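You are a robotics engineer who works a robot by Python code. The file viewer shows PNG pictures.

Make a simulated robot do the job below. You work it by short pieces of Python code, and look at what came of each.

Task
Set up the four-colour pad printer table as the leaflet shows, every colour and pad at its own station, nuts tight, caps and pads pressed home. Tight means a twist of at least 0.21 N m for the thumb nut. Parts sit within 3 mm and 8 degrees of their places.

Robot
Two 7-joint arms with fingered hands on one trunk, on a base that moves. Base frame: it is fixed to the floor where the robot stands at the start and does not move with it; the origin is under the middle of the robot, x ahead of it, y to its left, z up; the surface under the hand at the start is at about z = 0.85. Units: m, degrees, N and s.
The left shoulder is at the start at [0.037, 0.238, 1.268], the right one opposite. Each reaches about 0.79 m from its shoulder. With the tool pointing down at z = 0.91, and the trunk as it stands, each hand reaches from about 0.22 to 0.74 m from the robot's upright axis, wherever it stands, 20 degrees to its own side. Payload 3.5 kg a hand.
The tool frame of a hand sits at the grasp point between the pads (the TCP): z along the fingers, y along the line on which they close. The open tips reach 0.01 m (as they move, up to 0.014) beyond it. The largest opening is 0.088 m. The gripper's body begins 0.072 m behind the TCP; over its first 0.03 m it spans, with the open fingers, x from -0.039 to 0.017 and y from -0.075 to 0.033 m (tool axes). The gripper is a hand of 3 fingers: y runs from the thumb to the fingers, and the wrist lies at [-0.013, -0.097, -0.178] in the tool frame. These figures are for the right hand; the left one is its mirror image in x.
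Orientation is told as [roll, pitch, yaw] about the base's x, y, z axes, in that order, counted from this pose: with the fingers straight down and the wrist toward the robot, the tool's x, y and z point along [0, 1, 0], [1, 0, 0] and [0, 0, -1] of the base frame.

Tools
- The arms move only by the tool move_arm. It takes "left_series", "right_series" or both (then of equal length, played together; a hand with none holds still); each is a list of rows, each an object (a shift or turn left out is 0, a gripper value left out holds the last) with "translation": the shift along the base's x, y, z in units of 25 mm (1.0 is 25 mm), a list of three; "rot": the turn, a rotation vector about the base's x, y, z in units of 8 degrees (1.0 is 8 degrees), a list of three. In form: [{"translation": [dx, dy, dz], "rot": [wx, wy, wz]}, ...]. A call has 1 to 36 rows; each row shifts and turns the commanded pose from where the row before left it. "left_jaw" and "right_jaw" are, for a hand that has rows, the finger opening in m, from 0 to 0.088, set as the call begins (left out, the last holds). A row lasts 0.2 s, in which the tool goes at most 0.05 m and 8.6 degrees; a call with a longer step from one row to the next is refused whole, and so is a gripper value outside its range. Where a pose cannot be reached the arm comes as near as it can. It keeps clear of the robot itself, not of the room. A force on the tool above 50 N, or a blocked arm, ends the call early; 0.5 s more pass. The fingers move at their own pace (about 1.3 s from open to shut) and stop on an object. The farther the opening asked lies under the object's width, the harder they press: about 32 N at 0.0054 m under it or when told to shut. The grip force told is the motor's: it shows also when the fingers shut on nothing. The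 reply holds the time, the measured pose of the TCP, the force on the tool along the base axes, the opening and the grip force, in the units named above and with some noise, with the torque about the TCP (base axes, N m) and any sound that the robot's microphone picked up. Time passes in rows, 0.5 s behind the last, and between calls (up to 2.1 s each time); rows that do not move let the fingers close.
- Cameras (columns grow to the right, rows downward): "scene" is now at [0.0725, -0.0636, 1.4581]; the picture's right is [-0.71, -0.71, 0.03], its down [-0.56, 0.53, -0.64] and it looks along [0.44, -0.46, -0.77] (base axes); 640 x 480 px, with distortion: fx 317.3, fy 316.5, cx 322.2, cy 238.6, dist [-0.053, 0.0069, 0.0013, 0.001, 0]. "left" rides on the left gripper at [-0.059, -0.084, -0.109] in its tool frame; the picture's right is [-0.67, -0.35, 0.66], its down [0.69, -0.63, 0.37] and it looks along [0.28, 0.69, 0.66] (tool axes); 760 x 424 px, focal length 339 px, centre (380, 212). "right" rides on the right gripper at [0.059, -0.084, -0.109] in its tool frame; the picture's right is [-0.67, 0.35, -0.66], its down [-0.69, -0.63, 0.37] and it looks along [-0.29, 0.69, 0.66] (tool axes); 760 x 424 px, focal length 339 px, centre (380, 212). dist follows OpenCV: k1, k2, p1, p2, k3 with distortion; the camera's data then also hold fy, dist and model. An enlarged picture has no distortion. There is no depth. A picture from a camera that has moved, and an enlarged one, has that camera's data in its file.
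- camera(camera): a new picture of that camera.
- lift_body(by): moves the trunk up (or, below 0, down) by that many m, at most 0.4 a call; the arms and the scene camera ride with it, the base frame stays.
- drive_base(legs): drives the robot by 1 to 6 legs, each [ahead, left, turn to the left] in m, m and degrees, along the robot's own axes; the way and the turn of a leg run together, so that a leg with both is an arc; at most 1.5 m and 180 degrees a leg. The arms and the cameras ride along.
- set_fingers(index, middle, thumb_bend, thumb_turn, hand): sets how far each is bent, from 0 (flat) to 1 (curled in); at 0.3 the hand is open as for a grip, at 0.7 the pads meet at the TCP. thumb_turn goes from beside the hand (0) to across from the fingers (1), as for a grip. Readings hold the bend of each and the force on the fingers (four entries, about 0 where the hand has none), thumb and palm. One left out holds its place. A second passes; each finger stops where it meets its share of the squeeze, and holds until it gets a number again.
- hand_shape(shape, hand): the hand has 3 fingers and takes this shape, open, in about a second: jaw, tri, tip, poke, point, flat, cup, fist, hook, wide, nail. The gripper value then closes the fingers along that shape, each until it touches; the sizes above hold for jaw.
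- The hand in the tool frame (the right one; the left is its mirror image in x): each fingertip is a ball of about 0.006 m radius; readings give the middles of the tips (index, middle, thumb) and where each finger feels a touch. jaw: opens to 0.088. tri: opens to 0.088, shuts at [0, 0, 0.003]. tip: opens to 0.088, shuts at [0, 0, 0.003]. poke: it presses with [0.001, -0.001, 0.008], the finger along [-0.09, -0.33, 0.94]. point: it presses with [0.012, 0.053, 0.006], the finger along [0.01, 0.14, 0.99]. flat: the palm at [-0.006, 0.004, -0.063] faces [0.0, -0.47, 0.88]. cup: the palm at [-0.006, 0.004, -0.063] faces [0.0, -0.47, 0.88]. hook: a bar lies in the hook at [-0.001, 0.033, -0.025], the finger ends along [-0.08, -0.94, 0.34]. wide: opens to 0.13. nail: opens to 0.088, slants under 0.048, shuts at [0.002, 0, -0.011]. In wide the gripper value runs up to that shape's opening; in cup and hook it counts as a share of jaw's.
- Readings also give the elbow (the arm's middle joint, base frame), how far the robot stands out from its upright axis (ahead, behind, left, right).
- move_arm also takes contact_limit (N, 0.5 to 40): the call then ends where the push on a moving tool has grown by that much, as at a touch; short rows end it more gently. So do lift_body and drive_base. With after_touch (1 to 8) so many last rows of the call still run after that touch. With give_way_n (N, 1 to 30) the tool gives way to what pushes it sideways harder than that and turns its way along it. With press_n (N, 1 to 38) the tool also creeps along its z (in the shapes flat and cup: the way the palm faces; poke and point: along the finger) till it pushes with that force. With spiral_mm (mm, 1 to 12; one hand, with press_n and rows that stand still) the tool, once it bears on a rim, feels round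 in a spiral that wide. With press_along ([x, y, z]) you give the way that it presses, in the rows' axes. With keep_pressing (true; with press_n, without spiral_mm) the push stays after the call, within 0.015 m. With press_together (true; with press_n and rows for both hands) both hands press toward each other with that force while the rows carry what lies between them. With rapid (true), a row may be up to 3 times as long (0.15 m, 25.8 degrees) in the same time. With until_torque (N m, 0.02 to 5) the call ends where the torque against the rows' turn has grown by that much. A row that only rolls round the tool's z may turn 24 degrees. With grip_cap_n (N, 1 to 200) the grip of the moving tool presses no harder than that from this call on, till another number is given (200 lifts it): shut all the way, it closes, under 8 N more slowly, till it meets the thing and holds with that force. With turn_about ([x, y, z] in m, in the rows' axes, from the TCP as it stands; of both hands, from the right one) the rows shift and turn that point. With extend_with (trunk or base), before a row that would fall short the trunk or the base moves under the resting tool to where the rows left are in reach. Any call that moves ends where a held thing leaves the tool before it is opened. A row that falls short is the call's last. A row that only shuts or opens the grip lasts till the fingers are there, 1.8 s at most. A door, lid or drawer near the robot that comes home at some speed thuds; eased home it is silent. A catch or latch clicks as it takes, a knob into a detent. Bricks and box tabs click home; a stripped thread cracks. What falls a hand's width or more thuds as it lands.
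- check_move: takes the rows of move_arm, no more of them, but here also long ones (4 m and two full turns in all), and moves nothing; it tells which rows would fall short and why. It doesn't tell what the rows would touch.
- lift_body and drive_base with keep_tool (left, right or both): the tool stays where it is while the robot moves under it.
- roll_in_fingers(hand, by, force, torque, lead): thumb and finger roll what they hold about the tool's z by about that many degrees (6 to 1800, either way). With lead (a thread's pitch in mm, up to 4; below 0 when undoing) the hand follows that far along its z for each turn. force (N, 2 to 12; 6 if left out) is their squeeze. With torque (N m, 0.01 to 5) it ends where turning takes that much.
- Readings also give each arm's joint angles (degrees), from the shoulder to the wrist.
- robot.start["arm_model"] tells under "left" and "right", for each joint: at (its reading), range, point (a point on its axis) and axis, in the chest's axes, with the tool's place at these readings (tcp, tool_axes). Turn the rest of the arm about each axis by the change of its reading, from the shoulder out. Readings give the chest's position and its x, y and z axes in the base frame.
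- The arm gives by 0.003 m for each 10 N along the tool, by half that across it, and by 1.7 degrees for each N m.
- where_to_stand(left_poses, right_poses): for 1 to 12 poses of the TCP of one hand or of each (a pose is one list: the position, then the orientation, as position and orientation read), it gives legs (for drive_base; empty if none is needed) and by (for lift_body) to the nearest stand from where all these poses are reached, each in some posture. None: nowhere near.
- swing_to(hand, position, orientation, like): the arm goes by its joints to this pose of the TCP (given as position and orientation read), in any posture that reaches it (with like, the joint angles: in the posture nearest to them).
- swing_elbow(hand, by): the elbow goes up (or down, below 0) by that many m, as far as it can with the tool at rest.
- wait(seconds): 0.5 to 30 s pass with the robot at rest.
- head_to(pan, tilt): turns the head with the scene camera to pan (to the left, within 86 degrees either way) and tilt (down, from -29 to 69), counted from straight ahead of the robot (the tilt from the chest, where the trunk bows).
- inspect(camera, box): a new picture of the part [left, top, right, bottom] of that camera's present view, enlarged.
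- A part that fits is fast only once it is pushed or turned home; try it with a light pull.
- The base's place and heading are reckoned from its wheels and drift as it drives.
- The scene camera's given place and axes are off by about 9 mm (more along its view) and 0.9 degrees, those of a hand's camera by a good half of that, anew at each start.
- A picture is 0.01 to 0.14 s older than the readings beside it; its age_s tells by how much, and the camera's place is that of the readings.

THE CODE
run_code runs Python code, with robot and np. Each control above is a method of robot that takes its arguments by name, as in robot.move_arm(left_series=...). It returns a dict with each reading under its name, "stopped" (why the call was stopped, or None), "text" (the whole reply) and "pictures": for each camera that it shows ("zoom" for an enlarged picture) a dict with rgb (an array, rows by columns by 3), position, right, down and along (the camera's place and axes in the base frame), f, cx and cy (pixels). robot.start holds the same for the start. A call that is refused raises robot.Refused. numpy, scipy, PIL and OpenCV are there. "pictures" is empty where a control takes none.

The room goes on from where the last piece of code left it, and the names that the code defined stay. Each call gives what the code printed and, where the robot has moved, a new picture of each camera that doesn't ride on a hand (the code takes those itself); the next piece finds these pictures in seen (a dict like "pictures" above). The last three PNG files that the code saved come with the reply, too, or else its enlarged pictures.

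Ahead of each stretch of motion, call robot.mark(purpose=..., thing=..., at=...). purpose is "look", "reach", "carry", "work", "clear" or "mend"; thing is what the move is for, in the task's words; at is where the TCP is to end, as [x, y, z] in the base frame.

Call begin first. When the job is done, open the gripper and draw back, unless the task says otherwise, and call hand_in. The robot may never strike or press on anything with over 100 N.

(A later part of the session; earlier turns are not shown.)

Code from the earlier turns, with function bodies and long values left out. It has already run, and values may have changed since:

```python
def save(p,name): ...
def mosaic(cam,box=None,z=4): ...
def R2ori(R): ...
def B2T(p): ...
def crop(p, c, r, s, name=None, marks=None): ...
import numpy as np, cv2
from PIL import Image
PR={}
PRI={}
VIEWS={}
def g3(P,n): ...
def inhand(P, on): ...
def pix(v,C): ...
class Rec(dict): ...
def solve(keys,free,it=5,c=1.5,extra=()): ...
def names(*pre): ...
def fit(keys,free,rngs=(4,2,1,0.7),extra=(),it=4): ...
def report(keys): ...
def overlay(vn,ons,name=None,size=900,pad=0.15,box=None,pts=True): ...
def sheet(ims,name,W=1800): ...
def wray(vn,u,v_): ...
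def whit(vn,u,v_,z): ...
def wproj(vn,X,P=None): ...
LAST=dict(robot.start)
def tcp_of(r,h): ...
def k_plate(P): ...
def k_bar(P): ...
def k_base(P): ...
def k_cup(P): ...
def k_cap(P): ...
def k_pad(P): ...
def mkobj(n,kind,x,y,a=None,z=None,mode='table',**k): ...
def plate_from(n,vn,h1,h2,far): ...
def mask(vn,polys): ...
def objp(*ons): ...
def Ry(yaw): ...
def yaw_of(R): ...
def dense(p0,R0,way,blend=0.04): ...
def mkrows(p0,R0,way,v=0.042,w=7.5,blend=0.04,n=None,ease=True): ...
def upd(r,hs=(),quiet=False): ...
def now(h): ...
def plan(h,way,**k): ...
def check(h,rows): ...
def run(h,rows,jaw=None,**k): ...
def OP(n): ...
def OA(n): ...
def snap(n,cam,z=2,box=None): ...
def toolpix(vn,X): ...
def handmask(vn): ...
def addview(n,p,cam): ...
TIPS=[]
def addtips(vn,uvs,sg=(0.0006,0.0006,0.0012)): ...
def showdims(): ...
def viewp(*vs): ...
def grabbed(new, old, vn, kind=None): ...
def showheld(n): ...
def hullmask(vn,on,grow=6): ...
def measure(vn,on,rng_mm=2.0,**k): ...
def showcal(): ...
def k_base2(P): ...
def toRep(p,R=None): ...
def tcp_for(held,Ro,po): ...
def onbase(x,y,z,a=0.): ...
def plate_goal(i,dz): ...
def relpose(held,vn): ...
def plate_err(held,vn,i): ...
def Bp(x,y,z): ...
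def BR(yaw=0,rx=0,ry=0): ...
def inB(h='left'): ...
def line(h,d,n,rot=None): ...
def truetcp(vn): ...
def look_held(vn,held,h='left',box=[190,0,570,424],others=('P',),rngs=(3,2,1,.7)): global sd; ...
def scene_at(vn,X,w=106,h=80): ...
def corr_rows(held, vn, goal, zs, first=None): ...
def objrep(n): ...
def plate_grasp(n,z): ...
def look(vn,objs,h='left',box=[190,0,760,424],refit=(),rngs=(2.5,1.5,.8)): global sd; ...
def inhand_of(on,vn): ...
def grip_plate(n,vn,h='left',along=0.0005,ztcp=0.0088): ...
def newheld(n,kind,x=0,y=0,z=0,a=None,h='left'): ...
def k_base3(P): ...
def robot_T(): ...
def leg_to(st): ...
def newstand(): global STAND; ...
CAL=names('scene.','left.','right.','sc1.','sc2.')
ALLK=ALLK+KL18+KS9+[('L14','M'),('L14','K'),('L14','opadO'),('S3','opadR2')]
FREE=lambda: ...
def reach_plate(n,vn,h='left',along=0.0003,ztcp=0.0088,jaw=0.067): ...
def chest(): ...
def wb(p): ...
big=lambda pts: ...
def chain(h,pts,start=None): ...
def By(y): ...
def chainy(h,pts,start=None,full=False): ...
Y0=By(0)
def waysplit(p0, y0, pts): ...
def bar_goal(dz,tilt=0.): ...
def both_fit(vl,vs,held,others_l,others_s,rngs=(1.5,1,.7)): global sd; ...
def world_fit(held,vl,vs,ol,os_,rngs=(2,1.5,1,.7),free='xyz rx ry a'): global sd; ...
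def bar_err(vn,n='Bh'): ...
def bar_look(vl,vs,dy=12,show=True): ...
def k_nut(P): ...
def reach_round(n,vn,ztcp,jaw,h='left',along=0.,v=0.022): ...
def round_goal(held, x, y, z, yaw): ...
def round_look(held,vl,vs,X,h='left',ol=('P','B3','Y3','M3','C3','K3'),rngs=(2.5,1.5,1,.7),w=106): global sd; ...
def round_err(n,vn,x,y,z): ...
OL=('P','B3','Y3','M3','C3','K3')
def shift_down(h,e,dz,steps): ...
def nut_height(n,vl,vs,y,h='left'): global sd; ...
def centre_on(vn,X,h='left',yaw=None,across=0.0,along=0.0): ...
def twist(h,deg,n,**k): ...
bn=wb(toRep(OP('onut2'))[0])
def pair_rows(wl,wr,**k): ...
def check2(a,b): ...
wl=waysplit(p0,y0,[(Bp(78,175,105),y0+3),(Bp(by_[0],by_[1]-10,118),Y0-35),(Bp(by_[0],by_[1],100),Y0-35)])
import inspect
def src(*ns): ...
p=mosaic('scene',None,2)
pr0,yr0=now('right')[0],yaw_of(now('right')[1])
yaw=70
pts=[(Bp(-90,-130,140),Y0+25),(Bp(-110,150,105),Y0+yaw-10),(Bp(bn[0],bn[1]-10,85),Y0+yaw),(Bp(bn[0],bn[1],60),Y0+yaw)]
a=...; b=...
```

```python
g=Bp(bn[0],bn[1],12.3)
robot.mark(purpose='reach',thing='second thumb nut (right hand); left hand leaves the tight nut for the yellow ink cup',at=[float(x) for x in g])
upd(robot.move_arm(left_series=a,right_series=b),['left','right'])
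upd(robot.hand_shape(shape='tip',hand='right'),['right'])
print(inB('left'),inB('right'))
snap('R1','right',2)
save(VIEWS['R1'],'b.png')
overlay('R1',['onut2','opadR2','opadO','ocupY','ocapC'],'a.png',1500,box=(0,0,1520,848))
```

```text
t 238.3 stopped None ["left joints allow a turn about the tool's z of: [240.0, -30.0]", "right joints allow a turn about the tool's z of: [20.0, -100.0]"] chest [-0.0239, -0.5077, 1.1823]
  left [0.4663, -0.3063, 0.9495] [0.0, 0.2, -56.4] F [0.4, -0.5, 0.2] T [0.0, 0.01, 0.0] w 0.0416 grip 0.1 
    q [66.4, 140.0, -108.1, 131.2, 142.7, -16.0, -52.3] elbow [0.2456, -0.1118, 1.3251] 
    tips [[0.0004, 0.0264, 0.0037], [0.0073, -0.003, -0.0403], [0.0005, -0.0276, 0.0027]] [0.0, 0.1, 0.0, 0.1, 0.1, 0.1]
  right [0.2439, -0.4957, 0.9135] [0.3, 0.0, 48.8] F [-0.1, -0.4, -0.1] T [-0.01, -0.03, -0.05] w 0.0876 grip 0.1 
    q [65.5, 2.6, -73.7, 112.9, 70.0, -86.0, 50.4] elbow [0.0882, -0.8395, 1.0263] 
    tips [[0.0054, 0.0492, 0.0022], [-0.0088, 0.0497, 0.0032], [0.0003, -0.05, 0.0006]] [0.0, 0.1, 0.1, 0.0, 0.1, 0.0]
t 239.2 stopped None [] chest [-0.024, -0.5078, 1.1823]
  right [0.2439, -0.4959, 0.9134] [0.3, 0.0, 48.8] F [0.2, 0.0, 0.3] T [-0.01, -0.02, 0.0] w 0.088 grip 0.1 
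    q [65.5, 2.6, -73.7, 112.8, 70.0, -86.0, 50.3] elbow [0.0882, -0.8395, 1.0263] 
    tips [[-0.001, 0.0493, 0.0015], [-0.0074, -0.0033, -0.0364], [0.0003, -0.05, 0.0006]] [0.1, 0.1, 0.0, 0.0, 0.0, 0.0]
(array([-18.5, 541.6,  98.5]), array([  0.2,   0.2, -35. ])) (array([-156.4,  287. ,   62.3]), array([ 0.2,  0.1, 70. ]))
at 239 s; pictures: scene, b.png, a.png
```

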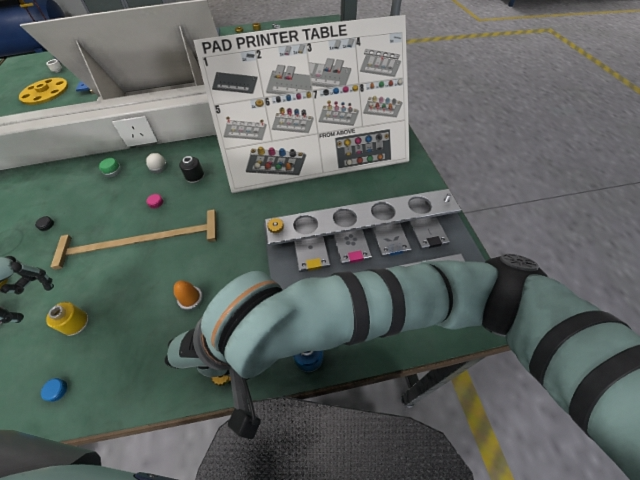

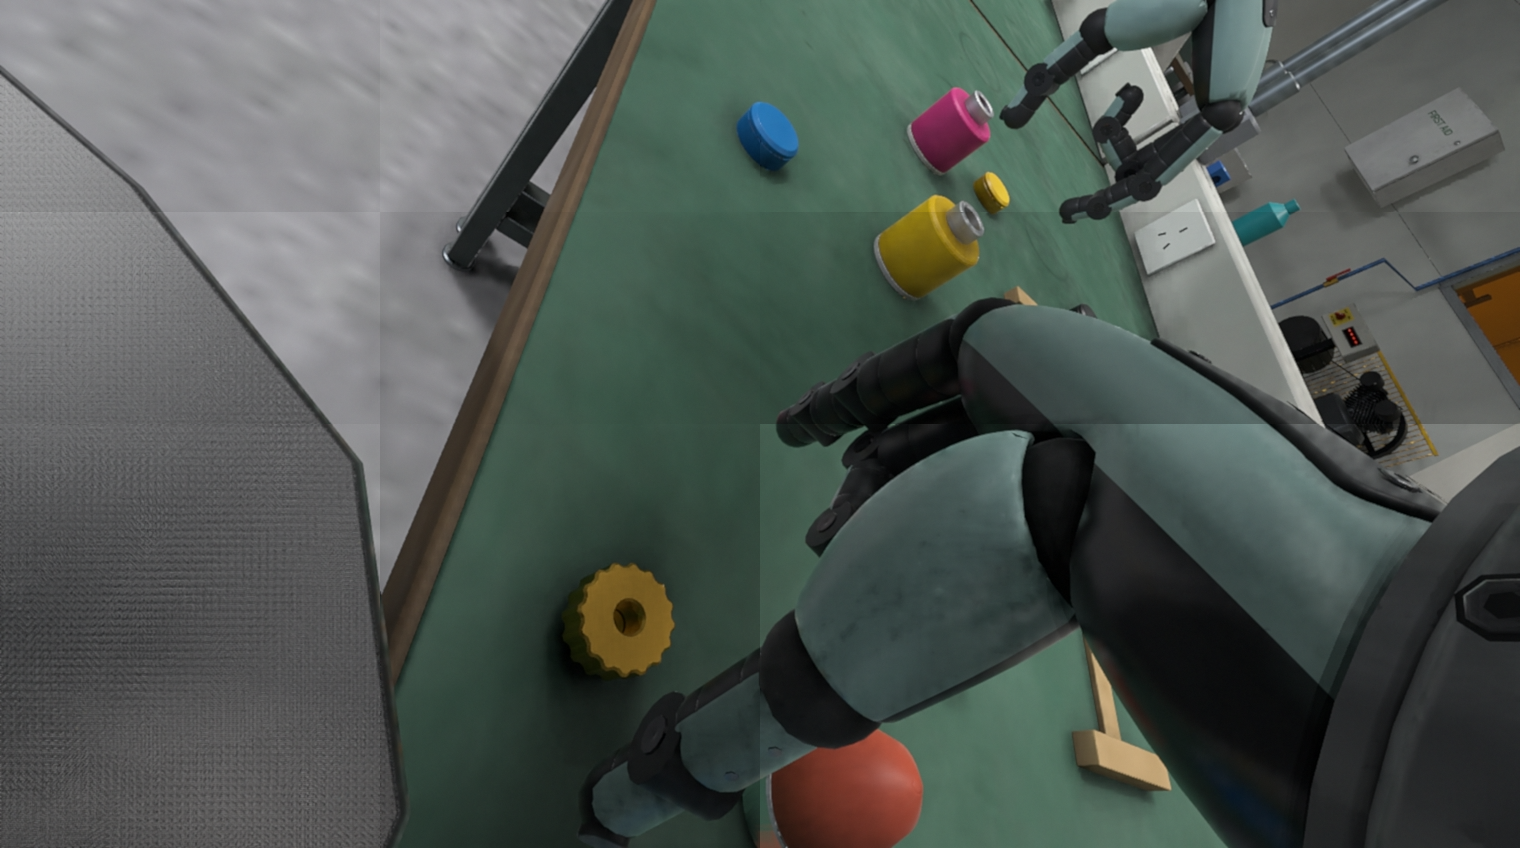

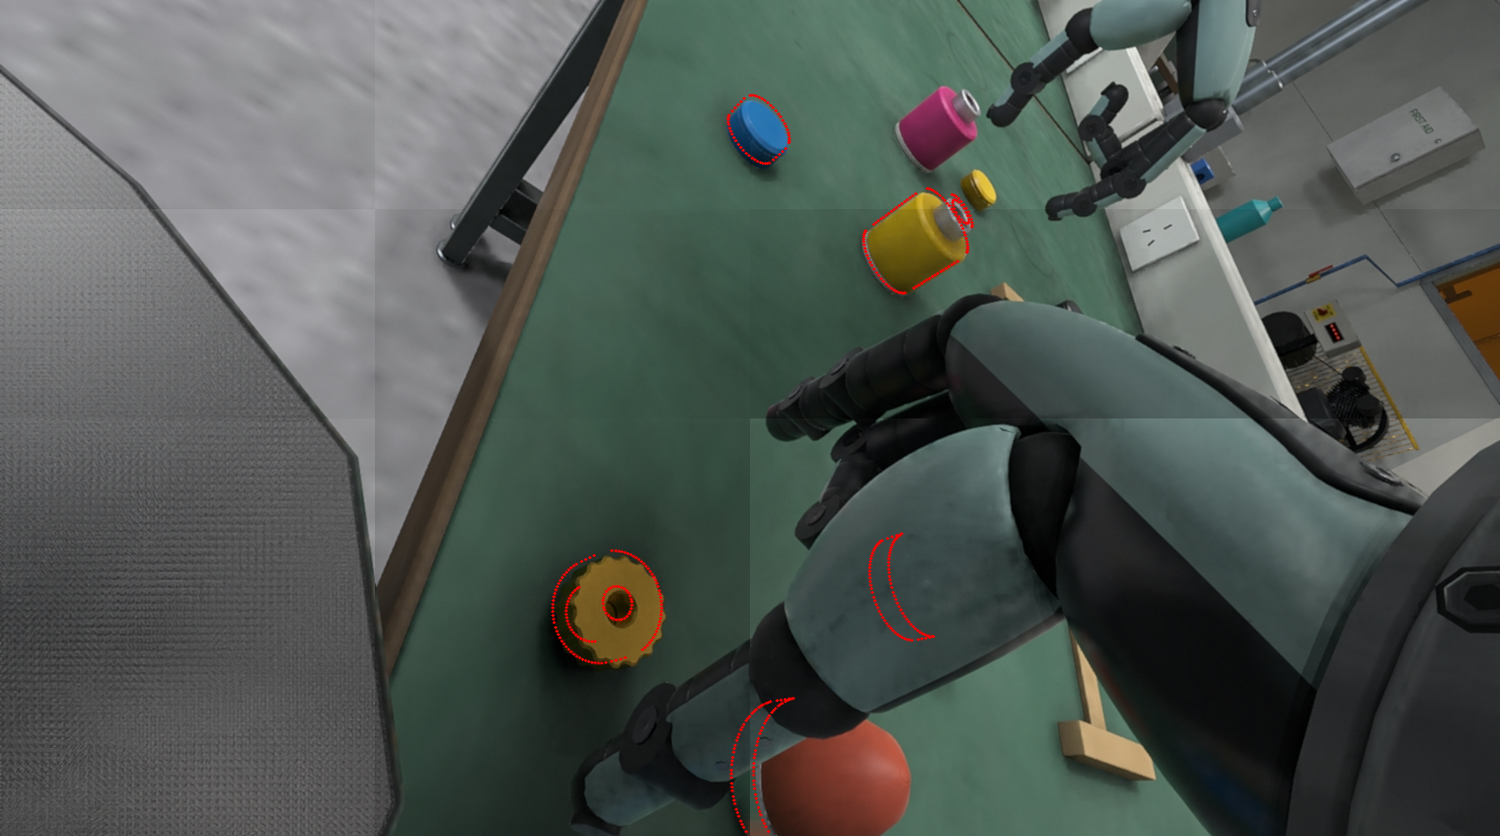

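```python
print(len(ALLK),sorted({k[0] for k in ALLK}),len(TIPS))
print([k for k in ALLK if k[0]=='R0'])
print({k:PRI.get(k) for k in CAL if k.startswith('right')})
snap('L45','left',2)
im1=overlay('L45',['ocupY','ocupM','ocapY','opadO','ocapM','ocapK','ocupK','opadW','opadG'],None,1500,box=(0,0,1520,848))
tp=toolpix('R1',VIEWS['R1']['tips']);print(tp)
c1=crop(VIEWS['R1'],tp[0],60,5,marks=tp);c2=crop(VIEWS['R1'],[tp[2][0],790],60,5,marks=tp)
sheet([c1,c2],'b.png')
Image.fromarray(np.array(im1)).save('a.png')
```

```text
106 ['L0', 'L1', 'L10', 'L14', 'L18', 'L2', 'L4', 'L5', 'L7', 'L8', 'L9', 'R0', 'S0', 'S1', 'S3', 'S9'] 2
[('R0', 'Y'), ('R0', 'M'), ('R0', 'K'), ('R0', 'C'), ('R0', 'B'), ('R0', 'onut1'), ('R0', 'ocupM'), ('R0', 'ocupY'), ('R0', 'ocapY'), ('R0', 'ocapC'), ('R0', 'ocapK'), ('R0', 'opadG')]
{'right.t0': (0.0, 0.0035), 'right.r0': (0.0, np.float64(0.006108652381980153)), 'right.t1': (0.0, 0.0035), 'right.r1': (0.0, np.float64(0.006108652381980153)), 'right.t2': (0.0, 0.0035), 'right.r2': (0.0, np.float64(0.006108652381980153))}
[[802.2005 428.4805]
 [883.3499 557.2128]
 [621.6494 795.1095]]
at 239 s; pictures: b.png, a.png
```

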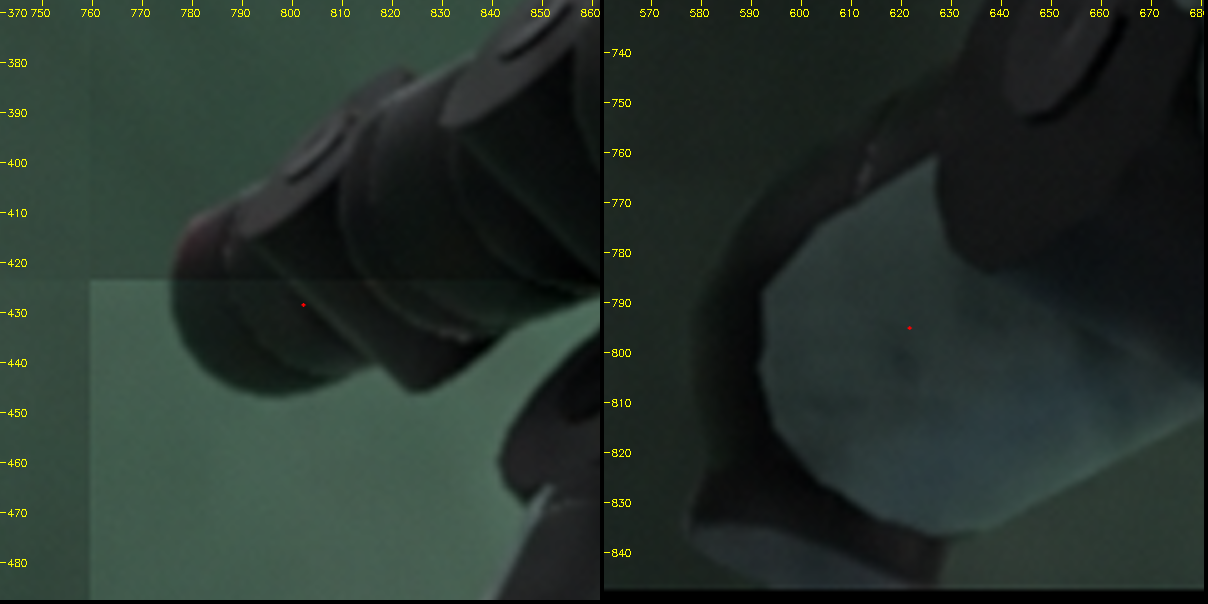

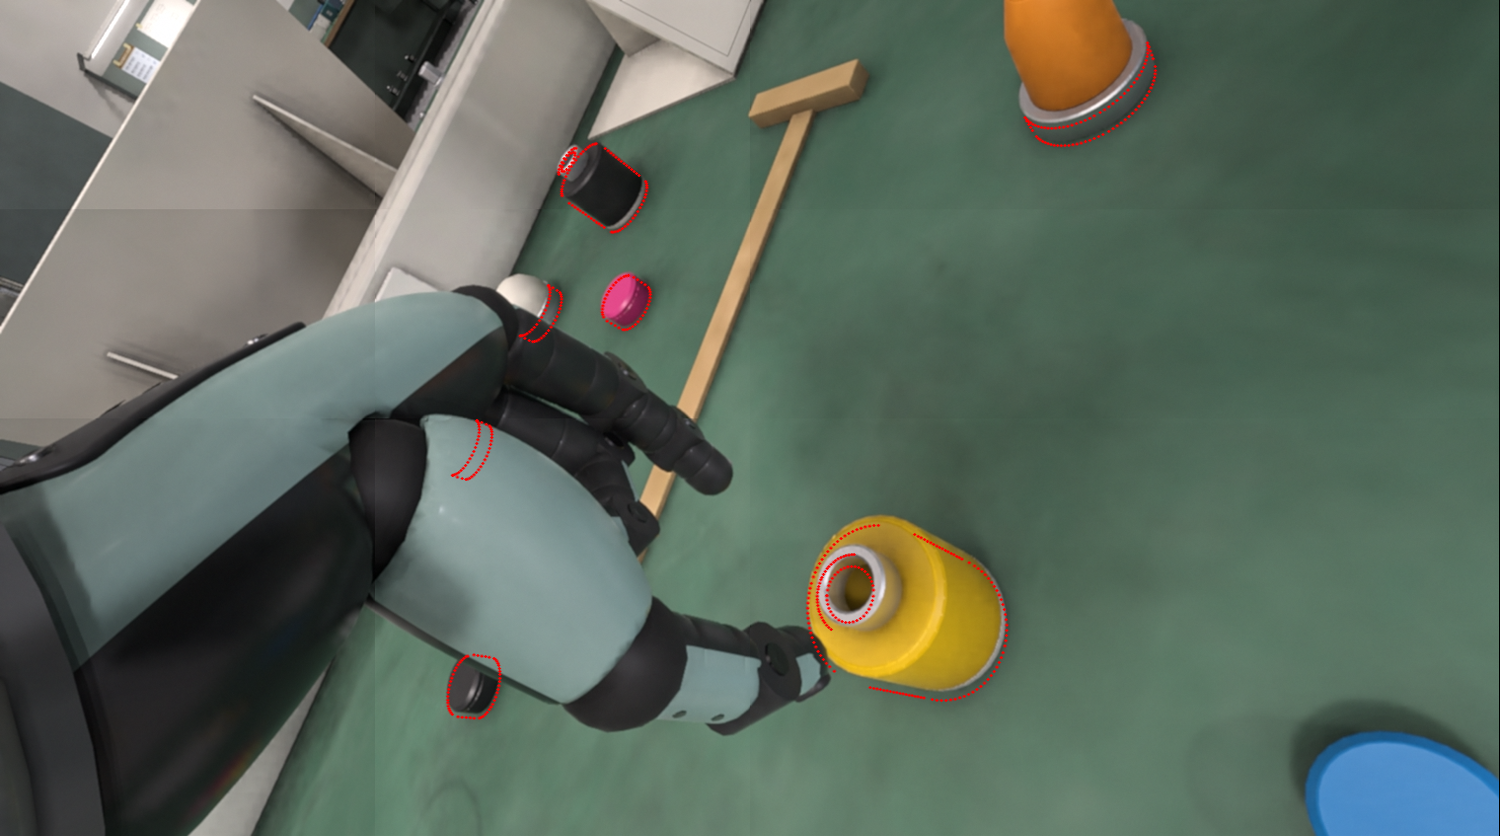

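```python
addtips('R1',[np.array([798.,425.]),None,None])
for v in('R1','L45'):
    for i in range(3): PRI[v+'.t%d'%i]=(0,0.0005);PRI[v+'.r%d'%i]=(0,np.radians(0.1))
kR=[('R1',o) for o in('onut2','ocupY','ocupM','ocapC','ocapY')]
kL=[('L45',o) for o in('ocupY','opadO','ocapM','ocupK','ocapK')]
RC=names('right.')
fit(kR,RC+viewp('R1'),rngs=(4,2.5,1.5),extra=TIPS[-1:])
fit(kL,viewp('L45'),rngs=(4,2.5,1.5))
ALLK=list(ALLK)+kR+kL
objs=['onut2','ocupY','ocupM','ocapC','ocapY','opadO','ocapM','ocupK','ocapK']
keys=[k for k in ALLK if k[1] in objs or k[0]=='R0']
sd=fit(keys,RC+viewp('R1','R0','L45')+objp(*objs),rngs=(1.5,1,.7),extra=TIPS[-1:])
report(kR+kL)
print({k:round(float(PR[k]),5) for k in RC},{k:round(float(sd[k]),5) for k in RC})
for v in('R1','L45'):print(v,g3(PR,v+'.t')*1e3,np.degrees(g3(PR,v+'.r')))
print(toolpix('R1',VIEWS['R1']['tips']))
inhand_of('onut2','R1')
sheet([overlay('R1',['onut2'],None,600,pad=.5),overlay('R1',['ocupY','ocupM','ocapC','ocapY'],None,600,pad=.1),overlay('L45',['ocupY'],None,600,pad=.3)],'a.png')
```

```text
('R1', 'onut2') 54 med 0.31 mm; ('R1', 'ocupY') 72 med 0.12 mm; ('R1', 'ocupM') 52 med 0.31 mm; ('R1', 'ocapC') 32 med 0.26 mm; ('R1', 'ocapY') 20 med 0.46 mm; ('L45', 'ocupY') 136 med 0.23 mm; ('L45', 'opadO') 47 med 0.04 mm; ('L45', 'ocapM') 27 med 0.30 mm; ('L45', 'ocupK') 50 med 0.28 mm; ('L45', 'ocapK') 16 med 0.34 mm; 
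{'right.t0': 0.00208, 'right.r0': 0.0065, 'right.t1': -0.00173, 'right.r1': 0.00691, 'right.t2': -0.00147, 'right.r2': 0.00196} {'right.t0': 0.00041, 'right.r0': 0.00162, 'right.t1': 0.00044, 'right.r1': 0.00155, 'right.t2': 0.00051, 'right.r2': 0.00168}
R1 [-0.3222 -0.7512 -0.2425] [ 0.135  -0.0174  0.0506]
L45 [-0.1219  1.5719 -0.5607] [-0.1286  0.0755  0.0726]
[[800.6289 427.9548]
 [881.3135 555.4887]
 [620.9455 792.8839]]
onut2 in hand frame (across, along, up) mm [  0.   -3.2 -62.6] angles [ -0.1  -0.2 -48.9]
at 239 s; pictures: a.png
```

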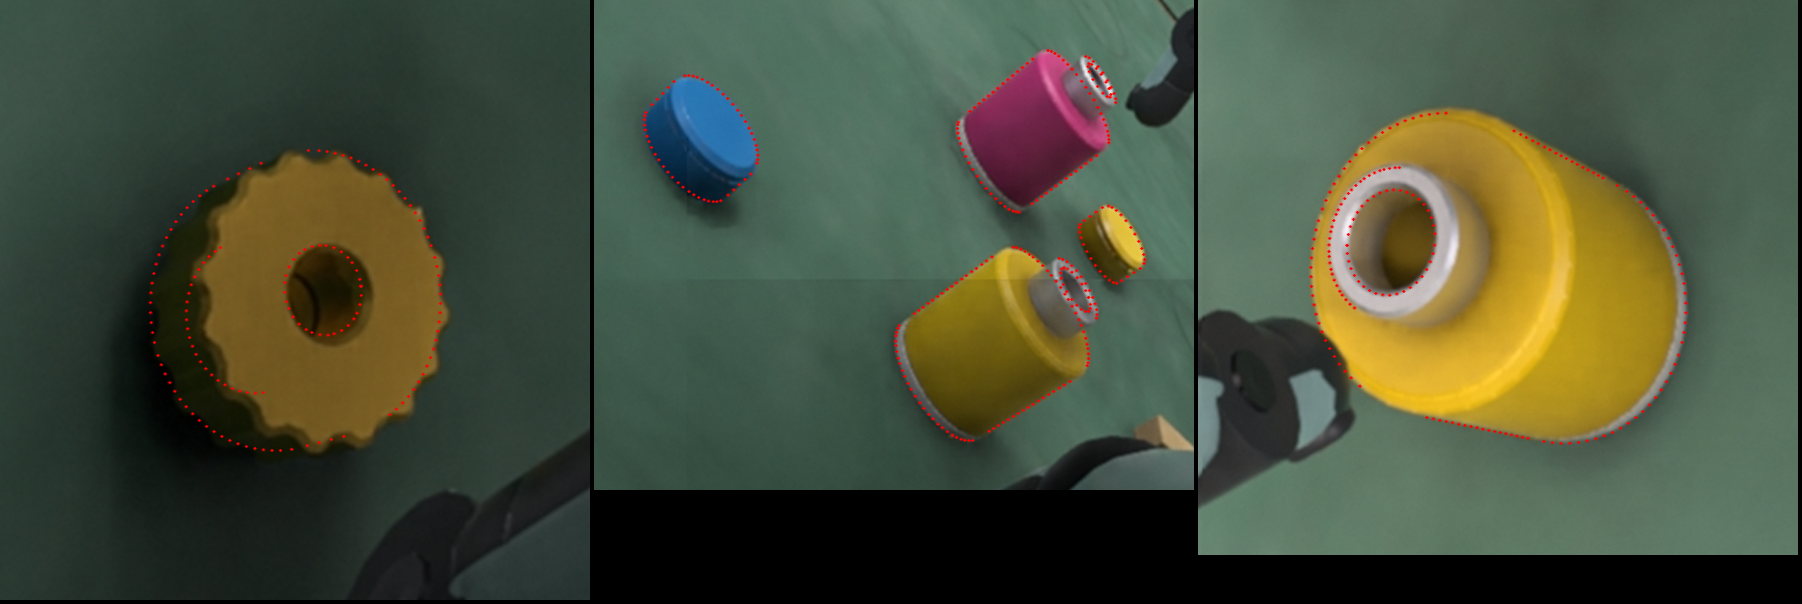

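```python
fit([('R1','onut2')],objp('onut2'),rngs=(1.2,.8,.6));inhand_of('onut2','R1')
reach_round('onut2','R1',0.0123,0.04,h='right')
look('R2',['onut2'],h='right',refit=('onut2',))
inhand_of('onut2','R2')
overlay('R2',['onut2'],'a.png',1100,box=(0,0,1140,848))
```

```text
onut2 in hand frame (across, along, up) mm [ -0.1  -3.6 -62.6] angles [ -0.1  -0.2 -48.9]
t 240.5 stopped None ["right joints allow a turn about the tool's z of: [40.0, -90.0]"] chest [-0.024, -0.5078, 1.1819]
  right [0.2489, -0.498, 0.8628] [-0.2, 0.0, 48.9] F [0.1, -0.7, -0.1] T [-0.03, -0.01, 0.02] w 0.0354 grip 0.1 
    q [59.2, 2.8, -78.1, 108.1, 62.4, -79.7, 43.6] elbow [0.0655, -0.835, 0.9982] 
    tips [[0.0006, 0.0223, 0.003], [-0.0087, -0.0024, -0.0397], [-0.0002, -0.0232, 0.0016]] [0.0, 0.1, 0.1, 0.0, 0.0, 0.1]
(array([-153. ,  288.3,   11.8]), array([-0.2,  0. , 69.9]))
 view corr [-0.0013  0.0007  0.0013] [-0.0003 -0.0003 -0.0001]
('R2', 'onut2') 51 med 0.14 mm; 
onut2 in hand frame (across, along, up) mm [ -0.8  -0.8 -11.8] angles [  0.1   0.1 -48.8]
at 240 s; pictures: scene, a.png
```

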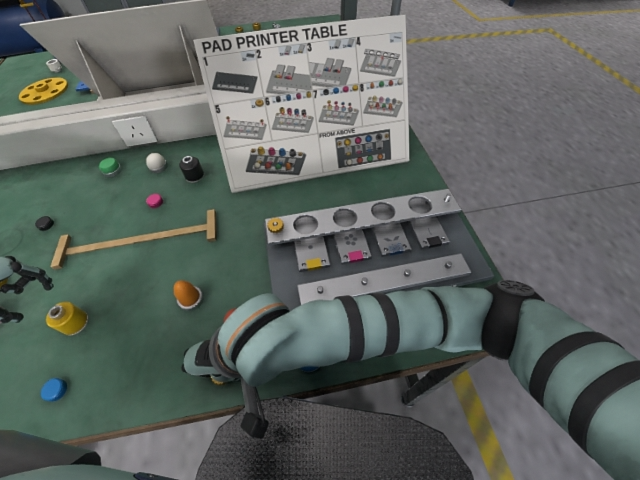

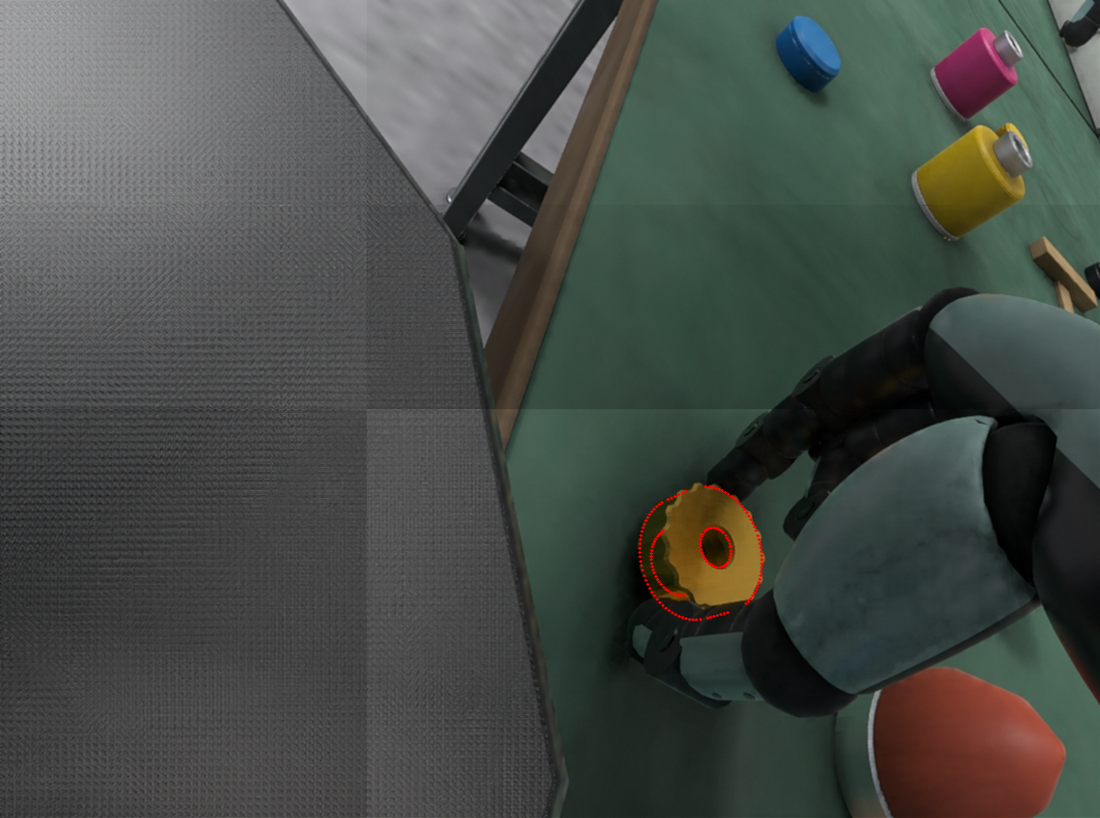

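```python
run('right',[{},{}],jaw=0.0,grip_cap_n=12)
newheld('N2','nut',0,0,-0.0118,h='right')
print(inB('right'))
look_held('R3','N2',h='right',box=[190,0,760,424],others=('ocupY','ocupM','ocapC'),rngs=(2.5,1.5,1,.7))
overlay('R3',['N2'],'a.png',700,pad=.8)
p0,R0_=now('right')
for yw in(-20,0,20,40,55):
    g,R=round_goal('N2',0.0778,-0.170,0.065,yw)
    print(yw,chainy('right',[(Bp(-150,280,85),Y0+68),(Bp(-50,100,100),Y0+(70+yw)/2),(g+[0,0,.01],Y0+yw),(g,Y0+yw),(g-[0,0,.024],Y0+yw),(g-[0,0,.024],Y0+yw-60),(g-[0,0,.024],Y0+yw-110)]))
```

```text
t 242.0 stopped None ['left_mean force: [0.15, 0.02, 0.11]', 'right_mean force: [0.03, 0.13, 0.23]', 'right_touch: [[-0.0003, 0.0149, 0.0027], -, [-0.0008, -0.0141, 0.002]]', "right joints allow a turn about the tool's z of: [40.0, -90.0]"] chest [-0.0239, -0.5078, 1.1819]
  right [0.2489, -0.498, 0.8629] [-0.2, 0.0, 48.9] F [0.6, -0.1, -1.0] T [0.0, -0.01, -0.03] w 0.0247 grip 12.1 
    q [59.2, 2.8, -78.1, 108.1, 62.4, -79.7, 43.6] elbow [0.0655, -0.835, 0.9982] 
    tips [[-0.0002, 0.0179, 0.0021], [-0.0084, -0.0024, -0.0459], [-0.0002, -0.018, 0.0021]] [10.5, 0.1, 0.1, 0.1, 10.5, 0.1]
(array([-152.9,  288.2,   11.8]), array([-0.2,  0. , 69.9]))
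N2 xyz mm [-1.42  0.46 -9.34] rx,ry,a [1.33 1.62 0.  ] sd [2.89, 1.91, 3.38]
 view corr [-0.561  -0.0853 -0.1863] [ 0.0575 -0.0743 -0.079 ]
('R3', 'N2') 48 med 0.17 mm; ('R3', 'ocupY') 66 med 0.30 mm; ('R3', 'ocupM') 55 med 0.44 mm; ('R3', 'ocapC') 34 med 0.30 mm; 
-20 every row is in reach
0 every row is in reach
20 every row is in reach
40 every row is in reach
55 every row is in reach
at 242 s; pictures: scene, a.png
```

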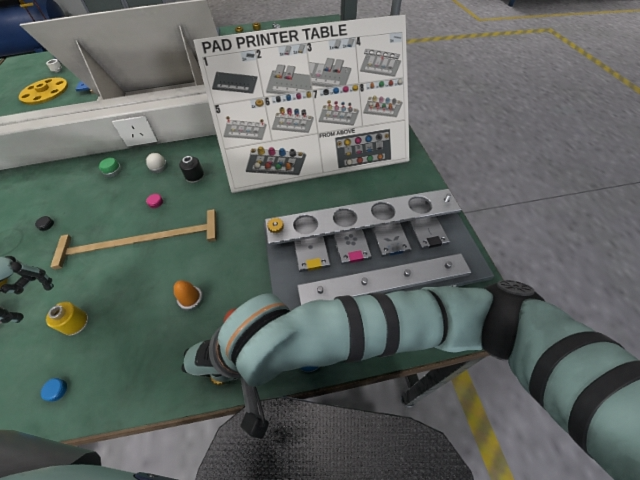

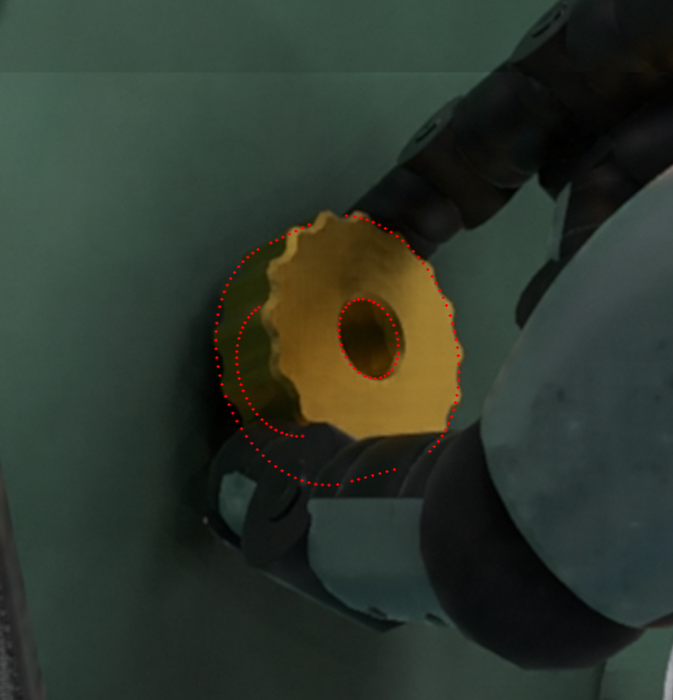

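```python
PR['N2.z']=-0.0118;PR['N2.rx']=0.003;PR['N2.ry']=0.0
fit([('R3','N2')],['N2.x','N2.y'],rngs=(1.5,1,.7));print(inhand(PR,'N2')[1]*1e3)
YN=50
g,R=round_goal('N2',0.0778,-0.170,0.065,YN)
robot.mark(purpose='carry',thing='second thumb nut to the right post',at=[float(x) for x in g-[0,0,.017]])
rows=plan('right',[(Bp(-148,284,85),Y0+69),(Bp(-50,100,100),Y0+60),(g+[0,0,.018],R),(g,R)],v=0.042,blend=0.035)
check('right',rows);run('right',rows);print(inB('right'))
for k_,s_ in(('x',.002),('y',.002),('z',.0006),('rx',.02),('ry',.02)): PRI['N2.'+k_]=(PR['N2.'+k_],s_)
round_look('N2','R4','S24',Bp(70,-150,60),h='right')
round_err('N2','R4',0.0778,-0.170,0.058)
```

```text
[-0.9856  0.7785 11.8   ]
16 rows: every row is in reach
t 245.7 stopped None ['right_touch: [[-0.0001, 0.0153, 0.0027], -, [0.0001, -0.0151, 0.0011]]', "right joints allow a turn about the tool's z of: [130.0, -60.0]"] chest [-0.0258, -0.5081, 1.1837]
  right [0.298, -1.006, 0.9274] [0.0, -0.2, 29.2] F [-0.6, 0.3, 0.0] T [-0.02, -0.01, -0.02] w 0.0247 grip 11.9 
    q [59.5, 44.2, -41.4, 75.0, 111.3, -80.4, -18.0] elbow [-0.0604, -0.9964, 1.0822] 
    tips [[-0.0002, 0.0179, 0.0021], [-0.0069, -0.0021, -0.0503], [-0.0003, -0.0195, 0.0017]] [10.9, 0.0, 0.1, 0.0, 10.8, 0.1]
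(array([  78.2, -168.8,   77.1]), array([-0.1, -0.3, 50.2]))
N2 xyz mm [  0.45  -1.02 -11.84] rx,ry,a [0.26 0.03 0.  ] sd [0.57, 0.47, 0.57]
 view corr [0.3156 0.1281 0.3893] [-0.0511  0.0811 -0.0023]
('R4', 'N2') 54 med 0.15 mm; ('R4', 'P') 39 med 0.23 mm; ('R4', 'B3') 71 med 0.27 mm; ('R4', 'M3') 16 med 0.05 mm; ('R4', 'C3') 57 med 0.34 mm; ('R4', 'K3') 61 med 0.30 mm; 
  offset mm [2.18 0.73 7.24] lean [-0.1 -0.3]
at 246 s; pictures: scene, a.png
```

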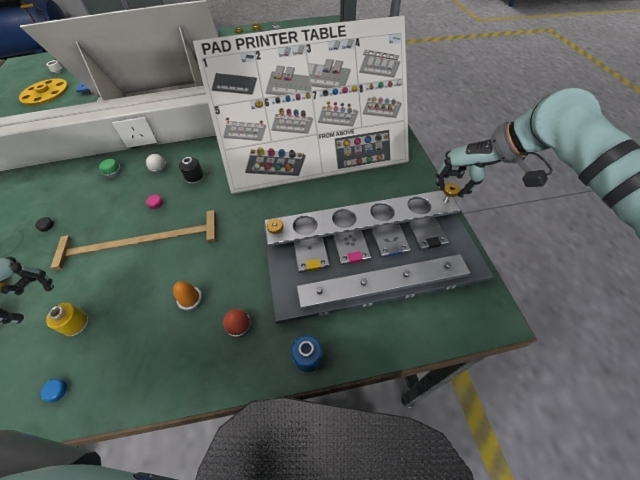

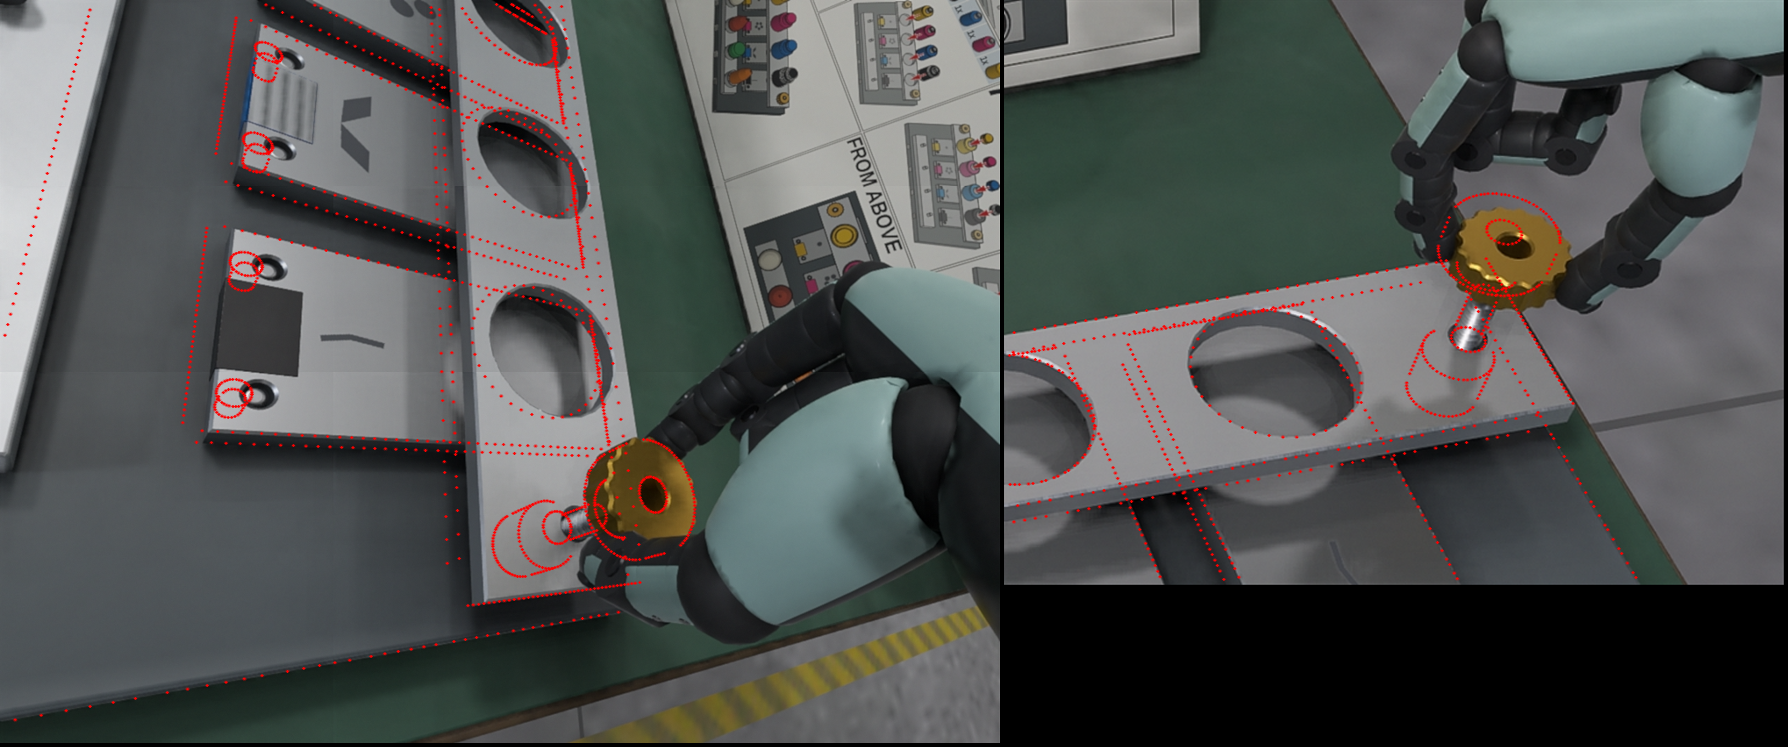

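```python
for i in range(3):
    PRI['R4.t%d'%i]=(0,0.004);PRI['R4.r%d'%i]=(0,np.radians(0.5))
for k_ in viewp('R4'): PR[k_]=0.
fit([('R4',o) for o in OL],viewp('R4'),rngs=(8,6,4,3,2,1.2,.7));report([('R4',o) for o in OL])
print(g3(PR,'R4.t')*1e3,np.degrees(g3(PR,'R4.r')))
pt,Rt=truetcp('R4');print(wb(pt),R2ori(Rt),inB('right'))
print('S24',g3(PR,'S24.t')*1e3,np.degrees(g3(PR,'S24.r')))
VIEWS['S24']['tcp']['right']=truetcp('R4')
sheet([overlay('R4',['N2']+list(OL),None,1000,box=(0,0,1140,848)),overlay('S24',['N2']+list(OL),None,780,box=(0,0,640,480))],'a.png')
round_err('N2','R4',0.0778,-0.170,0.058)
print(LAST['text'])
```

```text
('R4', 'P') 81 med 0.11 mm; ('R4', 'B3') 209 med 0.12 mm; ('R4', 'M3') 17 med 0.13 mm; ('R4', 'C3') 91 med 0.29 mm; ('R4', 'K3') 97 med 0.13 mm; 
[-3.9481  0.7843 -1.1617] [ 0.1701 -0.0417  0.035 ]
[  74.5043 -168.8248   74.9762] [ 0.0192 -0.3935 29.2332] (array([  78.2, -168.8,   77.1]), array([-0.1, -0.3, 50.2]))
S24 [ 0.0449  0.0797 -0.0299] [-0.0371  0.0378  0.0497]
  offset mm [-2.17  0.92  5.14] lean [-0.  -0.5]
time_s: 245.7
left_position: [0.466, -0.3067, 0.9498]
left_orientation: [0.1, 0.2, -56.4]
left_contact_force: [0.3, 0.3, 0.2]
left_wrist_torque: [0.01, -0.03, 0.02]
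left_width: 0.0416
left_finger_force: 0.0
left_shape: tip
left_bend: [0.5, 0.93, 0.51, 1.0]
left_finger forces: [0.1, 0.0, 0.0, 0.0, 0.0, 0.1]
left_fingertips: [[0.0004, 0.0264, 0.0037], [0.0073, -0.003, -0.0403], [0.0005, -0.0276, 0.0027]]
left_joint angles: [66.9, 139.9, -108.7, 131.0, 142.8, -16.0, -52.7]
left_elbow: [0.2425, -0.1106, 1.3258]
right_position: [0.298, -1.006, 0.9274]
right_orientation: [0.0, -0.2, 29.2]
right_contact_force: [-0.6, 0.3, 0.0]
right_wrist_torque: [-0.02, -0.01, -0.02]
right_width: 0.0247
right_finger_force: 11.9
right_shape: tip
right_bend: [0.59, 1.0, 0.58, 1.0]
right_finger forces: [10.9, 0.0, 0.1, 0.0, 10.8, 0.1]
right_fingertips: [[-0.0002, 0.0179, 0.0021], [-0.0069, -0.0021, -0.0503], [-0.0003, -0.0195, 0.0017]]
right_touch: [[-0.0001, 0.0153, 0.0027], -, [0.0001, -0.0151, 0.0011]]
right_joint angles: [59.5, 44.2, -41.4, 75.0, 111.3, -80.4, -18.0]
right_elbow: [-0.0604, -0.9964, 1.0822]
right joints allow a turn about the tool's z of: [130.0, -60.0]
trunk travel left (down, up): [-0.259, 0.196]
robot x, y, heading: [-0.0279, -0.5072, -41.5]
stands out: [0.61, 0.25, 0.575, 0.464]
chest position: [-0.0258, -0.5081, 1.1837]
chest axes: [[0.7463, -0.6575, -0.1037], [0.661, 0.7504, -0.0008], [0.0784, -0.0679, 0.9946]]
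head pan, tilt: [7.9, 50.0]
at 246 s; pictures: a.png
```

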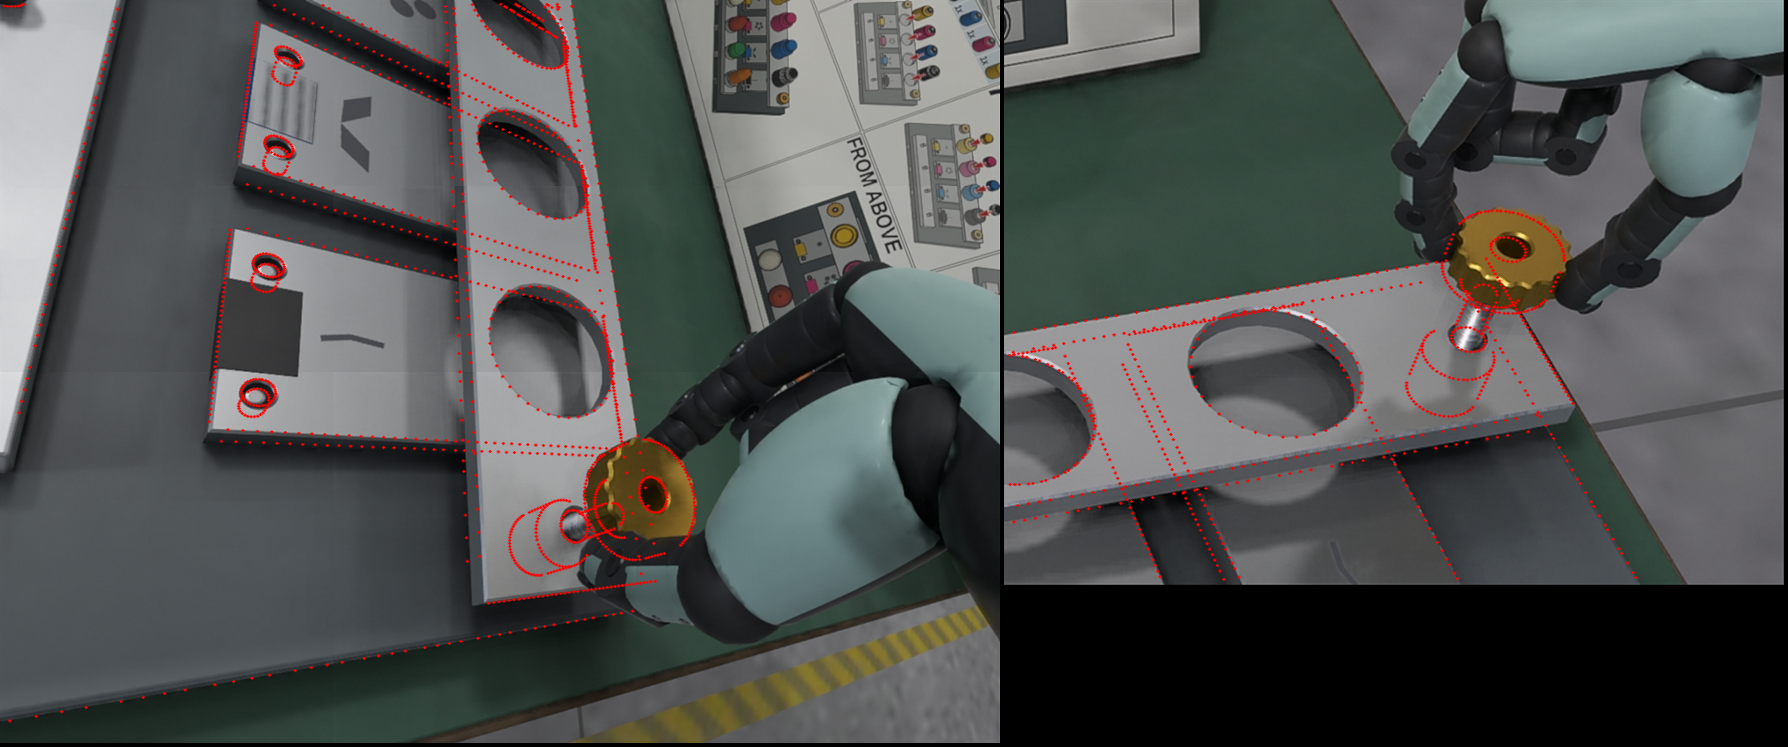

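```python
n=world_fit('N2','R4','S24',OL,OL,rngs=(1.5,1,.7))
e=round_err(n,'R4',0.0778,-0.170,0.058)
sheet([overlay('R4',[n,'P'],None,900,box=(520,430,860,700)),overlay('S24',[n,'P'],None,900,box=(300,130,520,330))],'a.png')
```

```text
('R4', 'N2w') 53 med 0.28 mm; ('S24', 'N2w') 58 med 0.20 mm; 
 view corr [-3.7768  0.6892 -1.2243] [ 0.1505 -0.0704  0.0082] sd mm [np.float64(0.48), np.float64(0.45), np.float64(0.52)]
  offset mm [-3.65  0.51  7.09] lean [ 0.2 -0.5]
at 246 s; pictures: a.png
```

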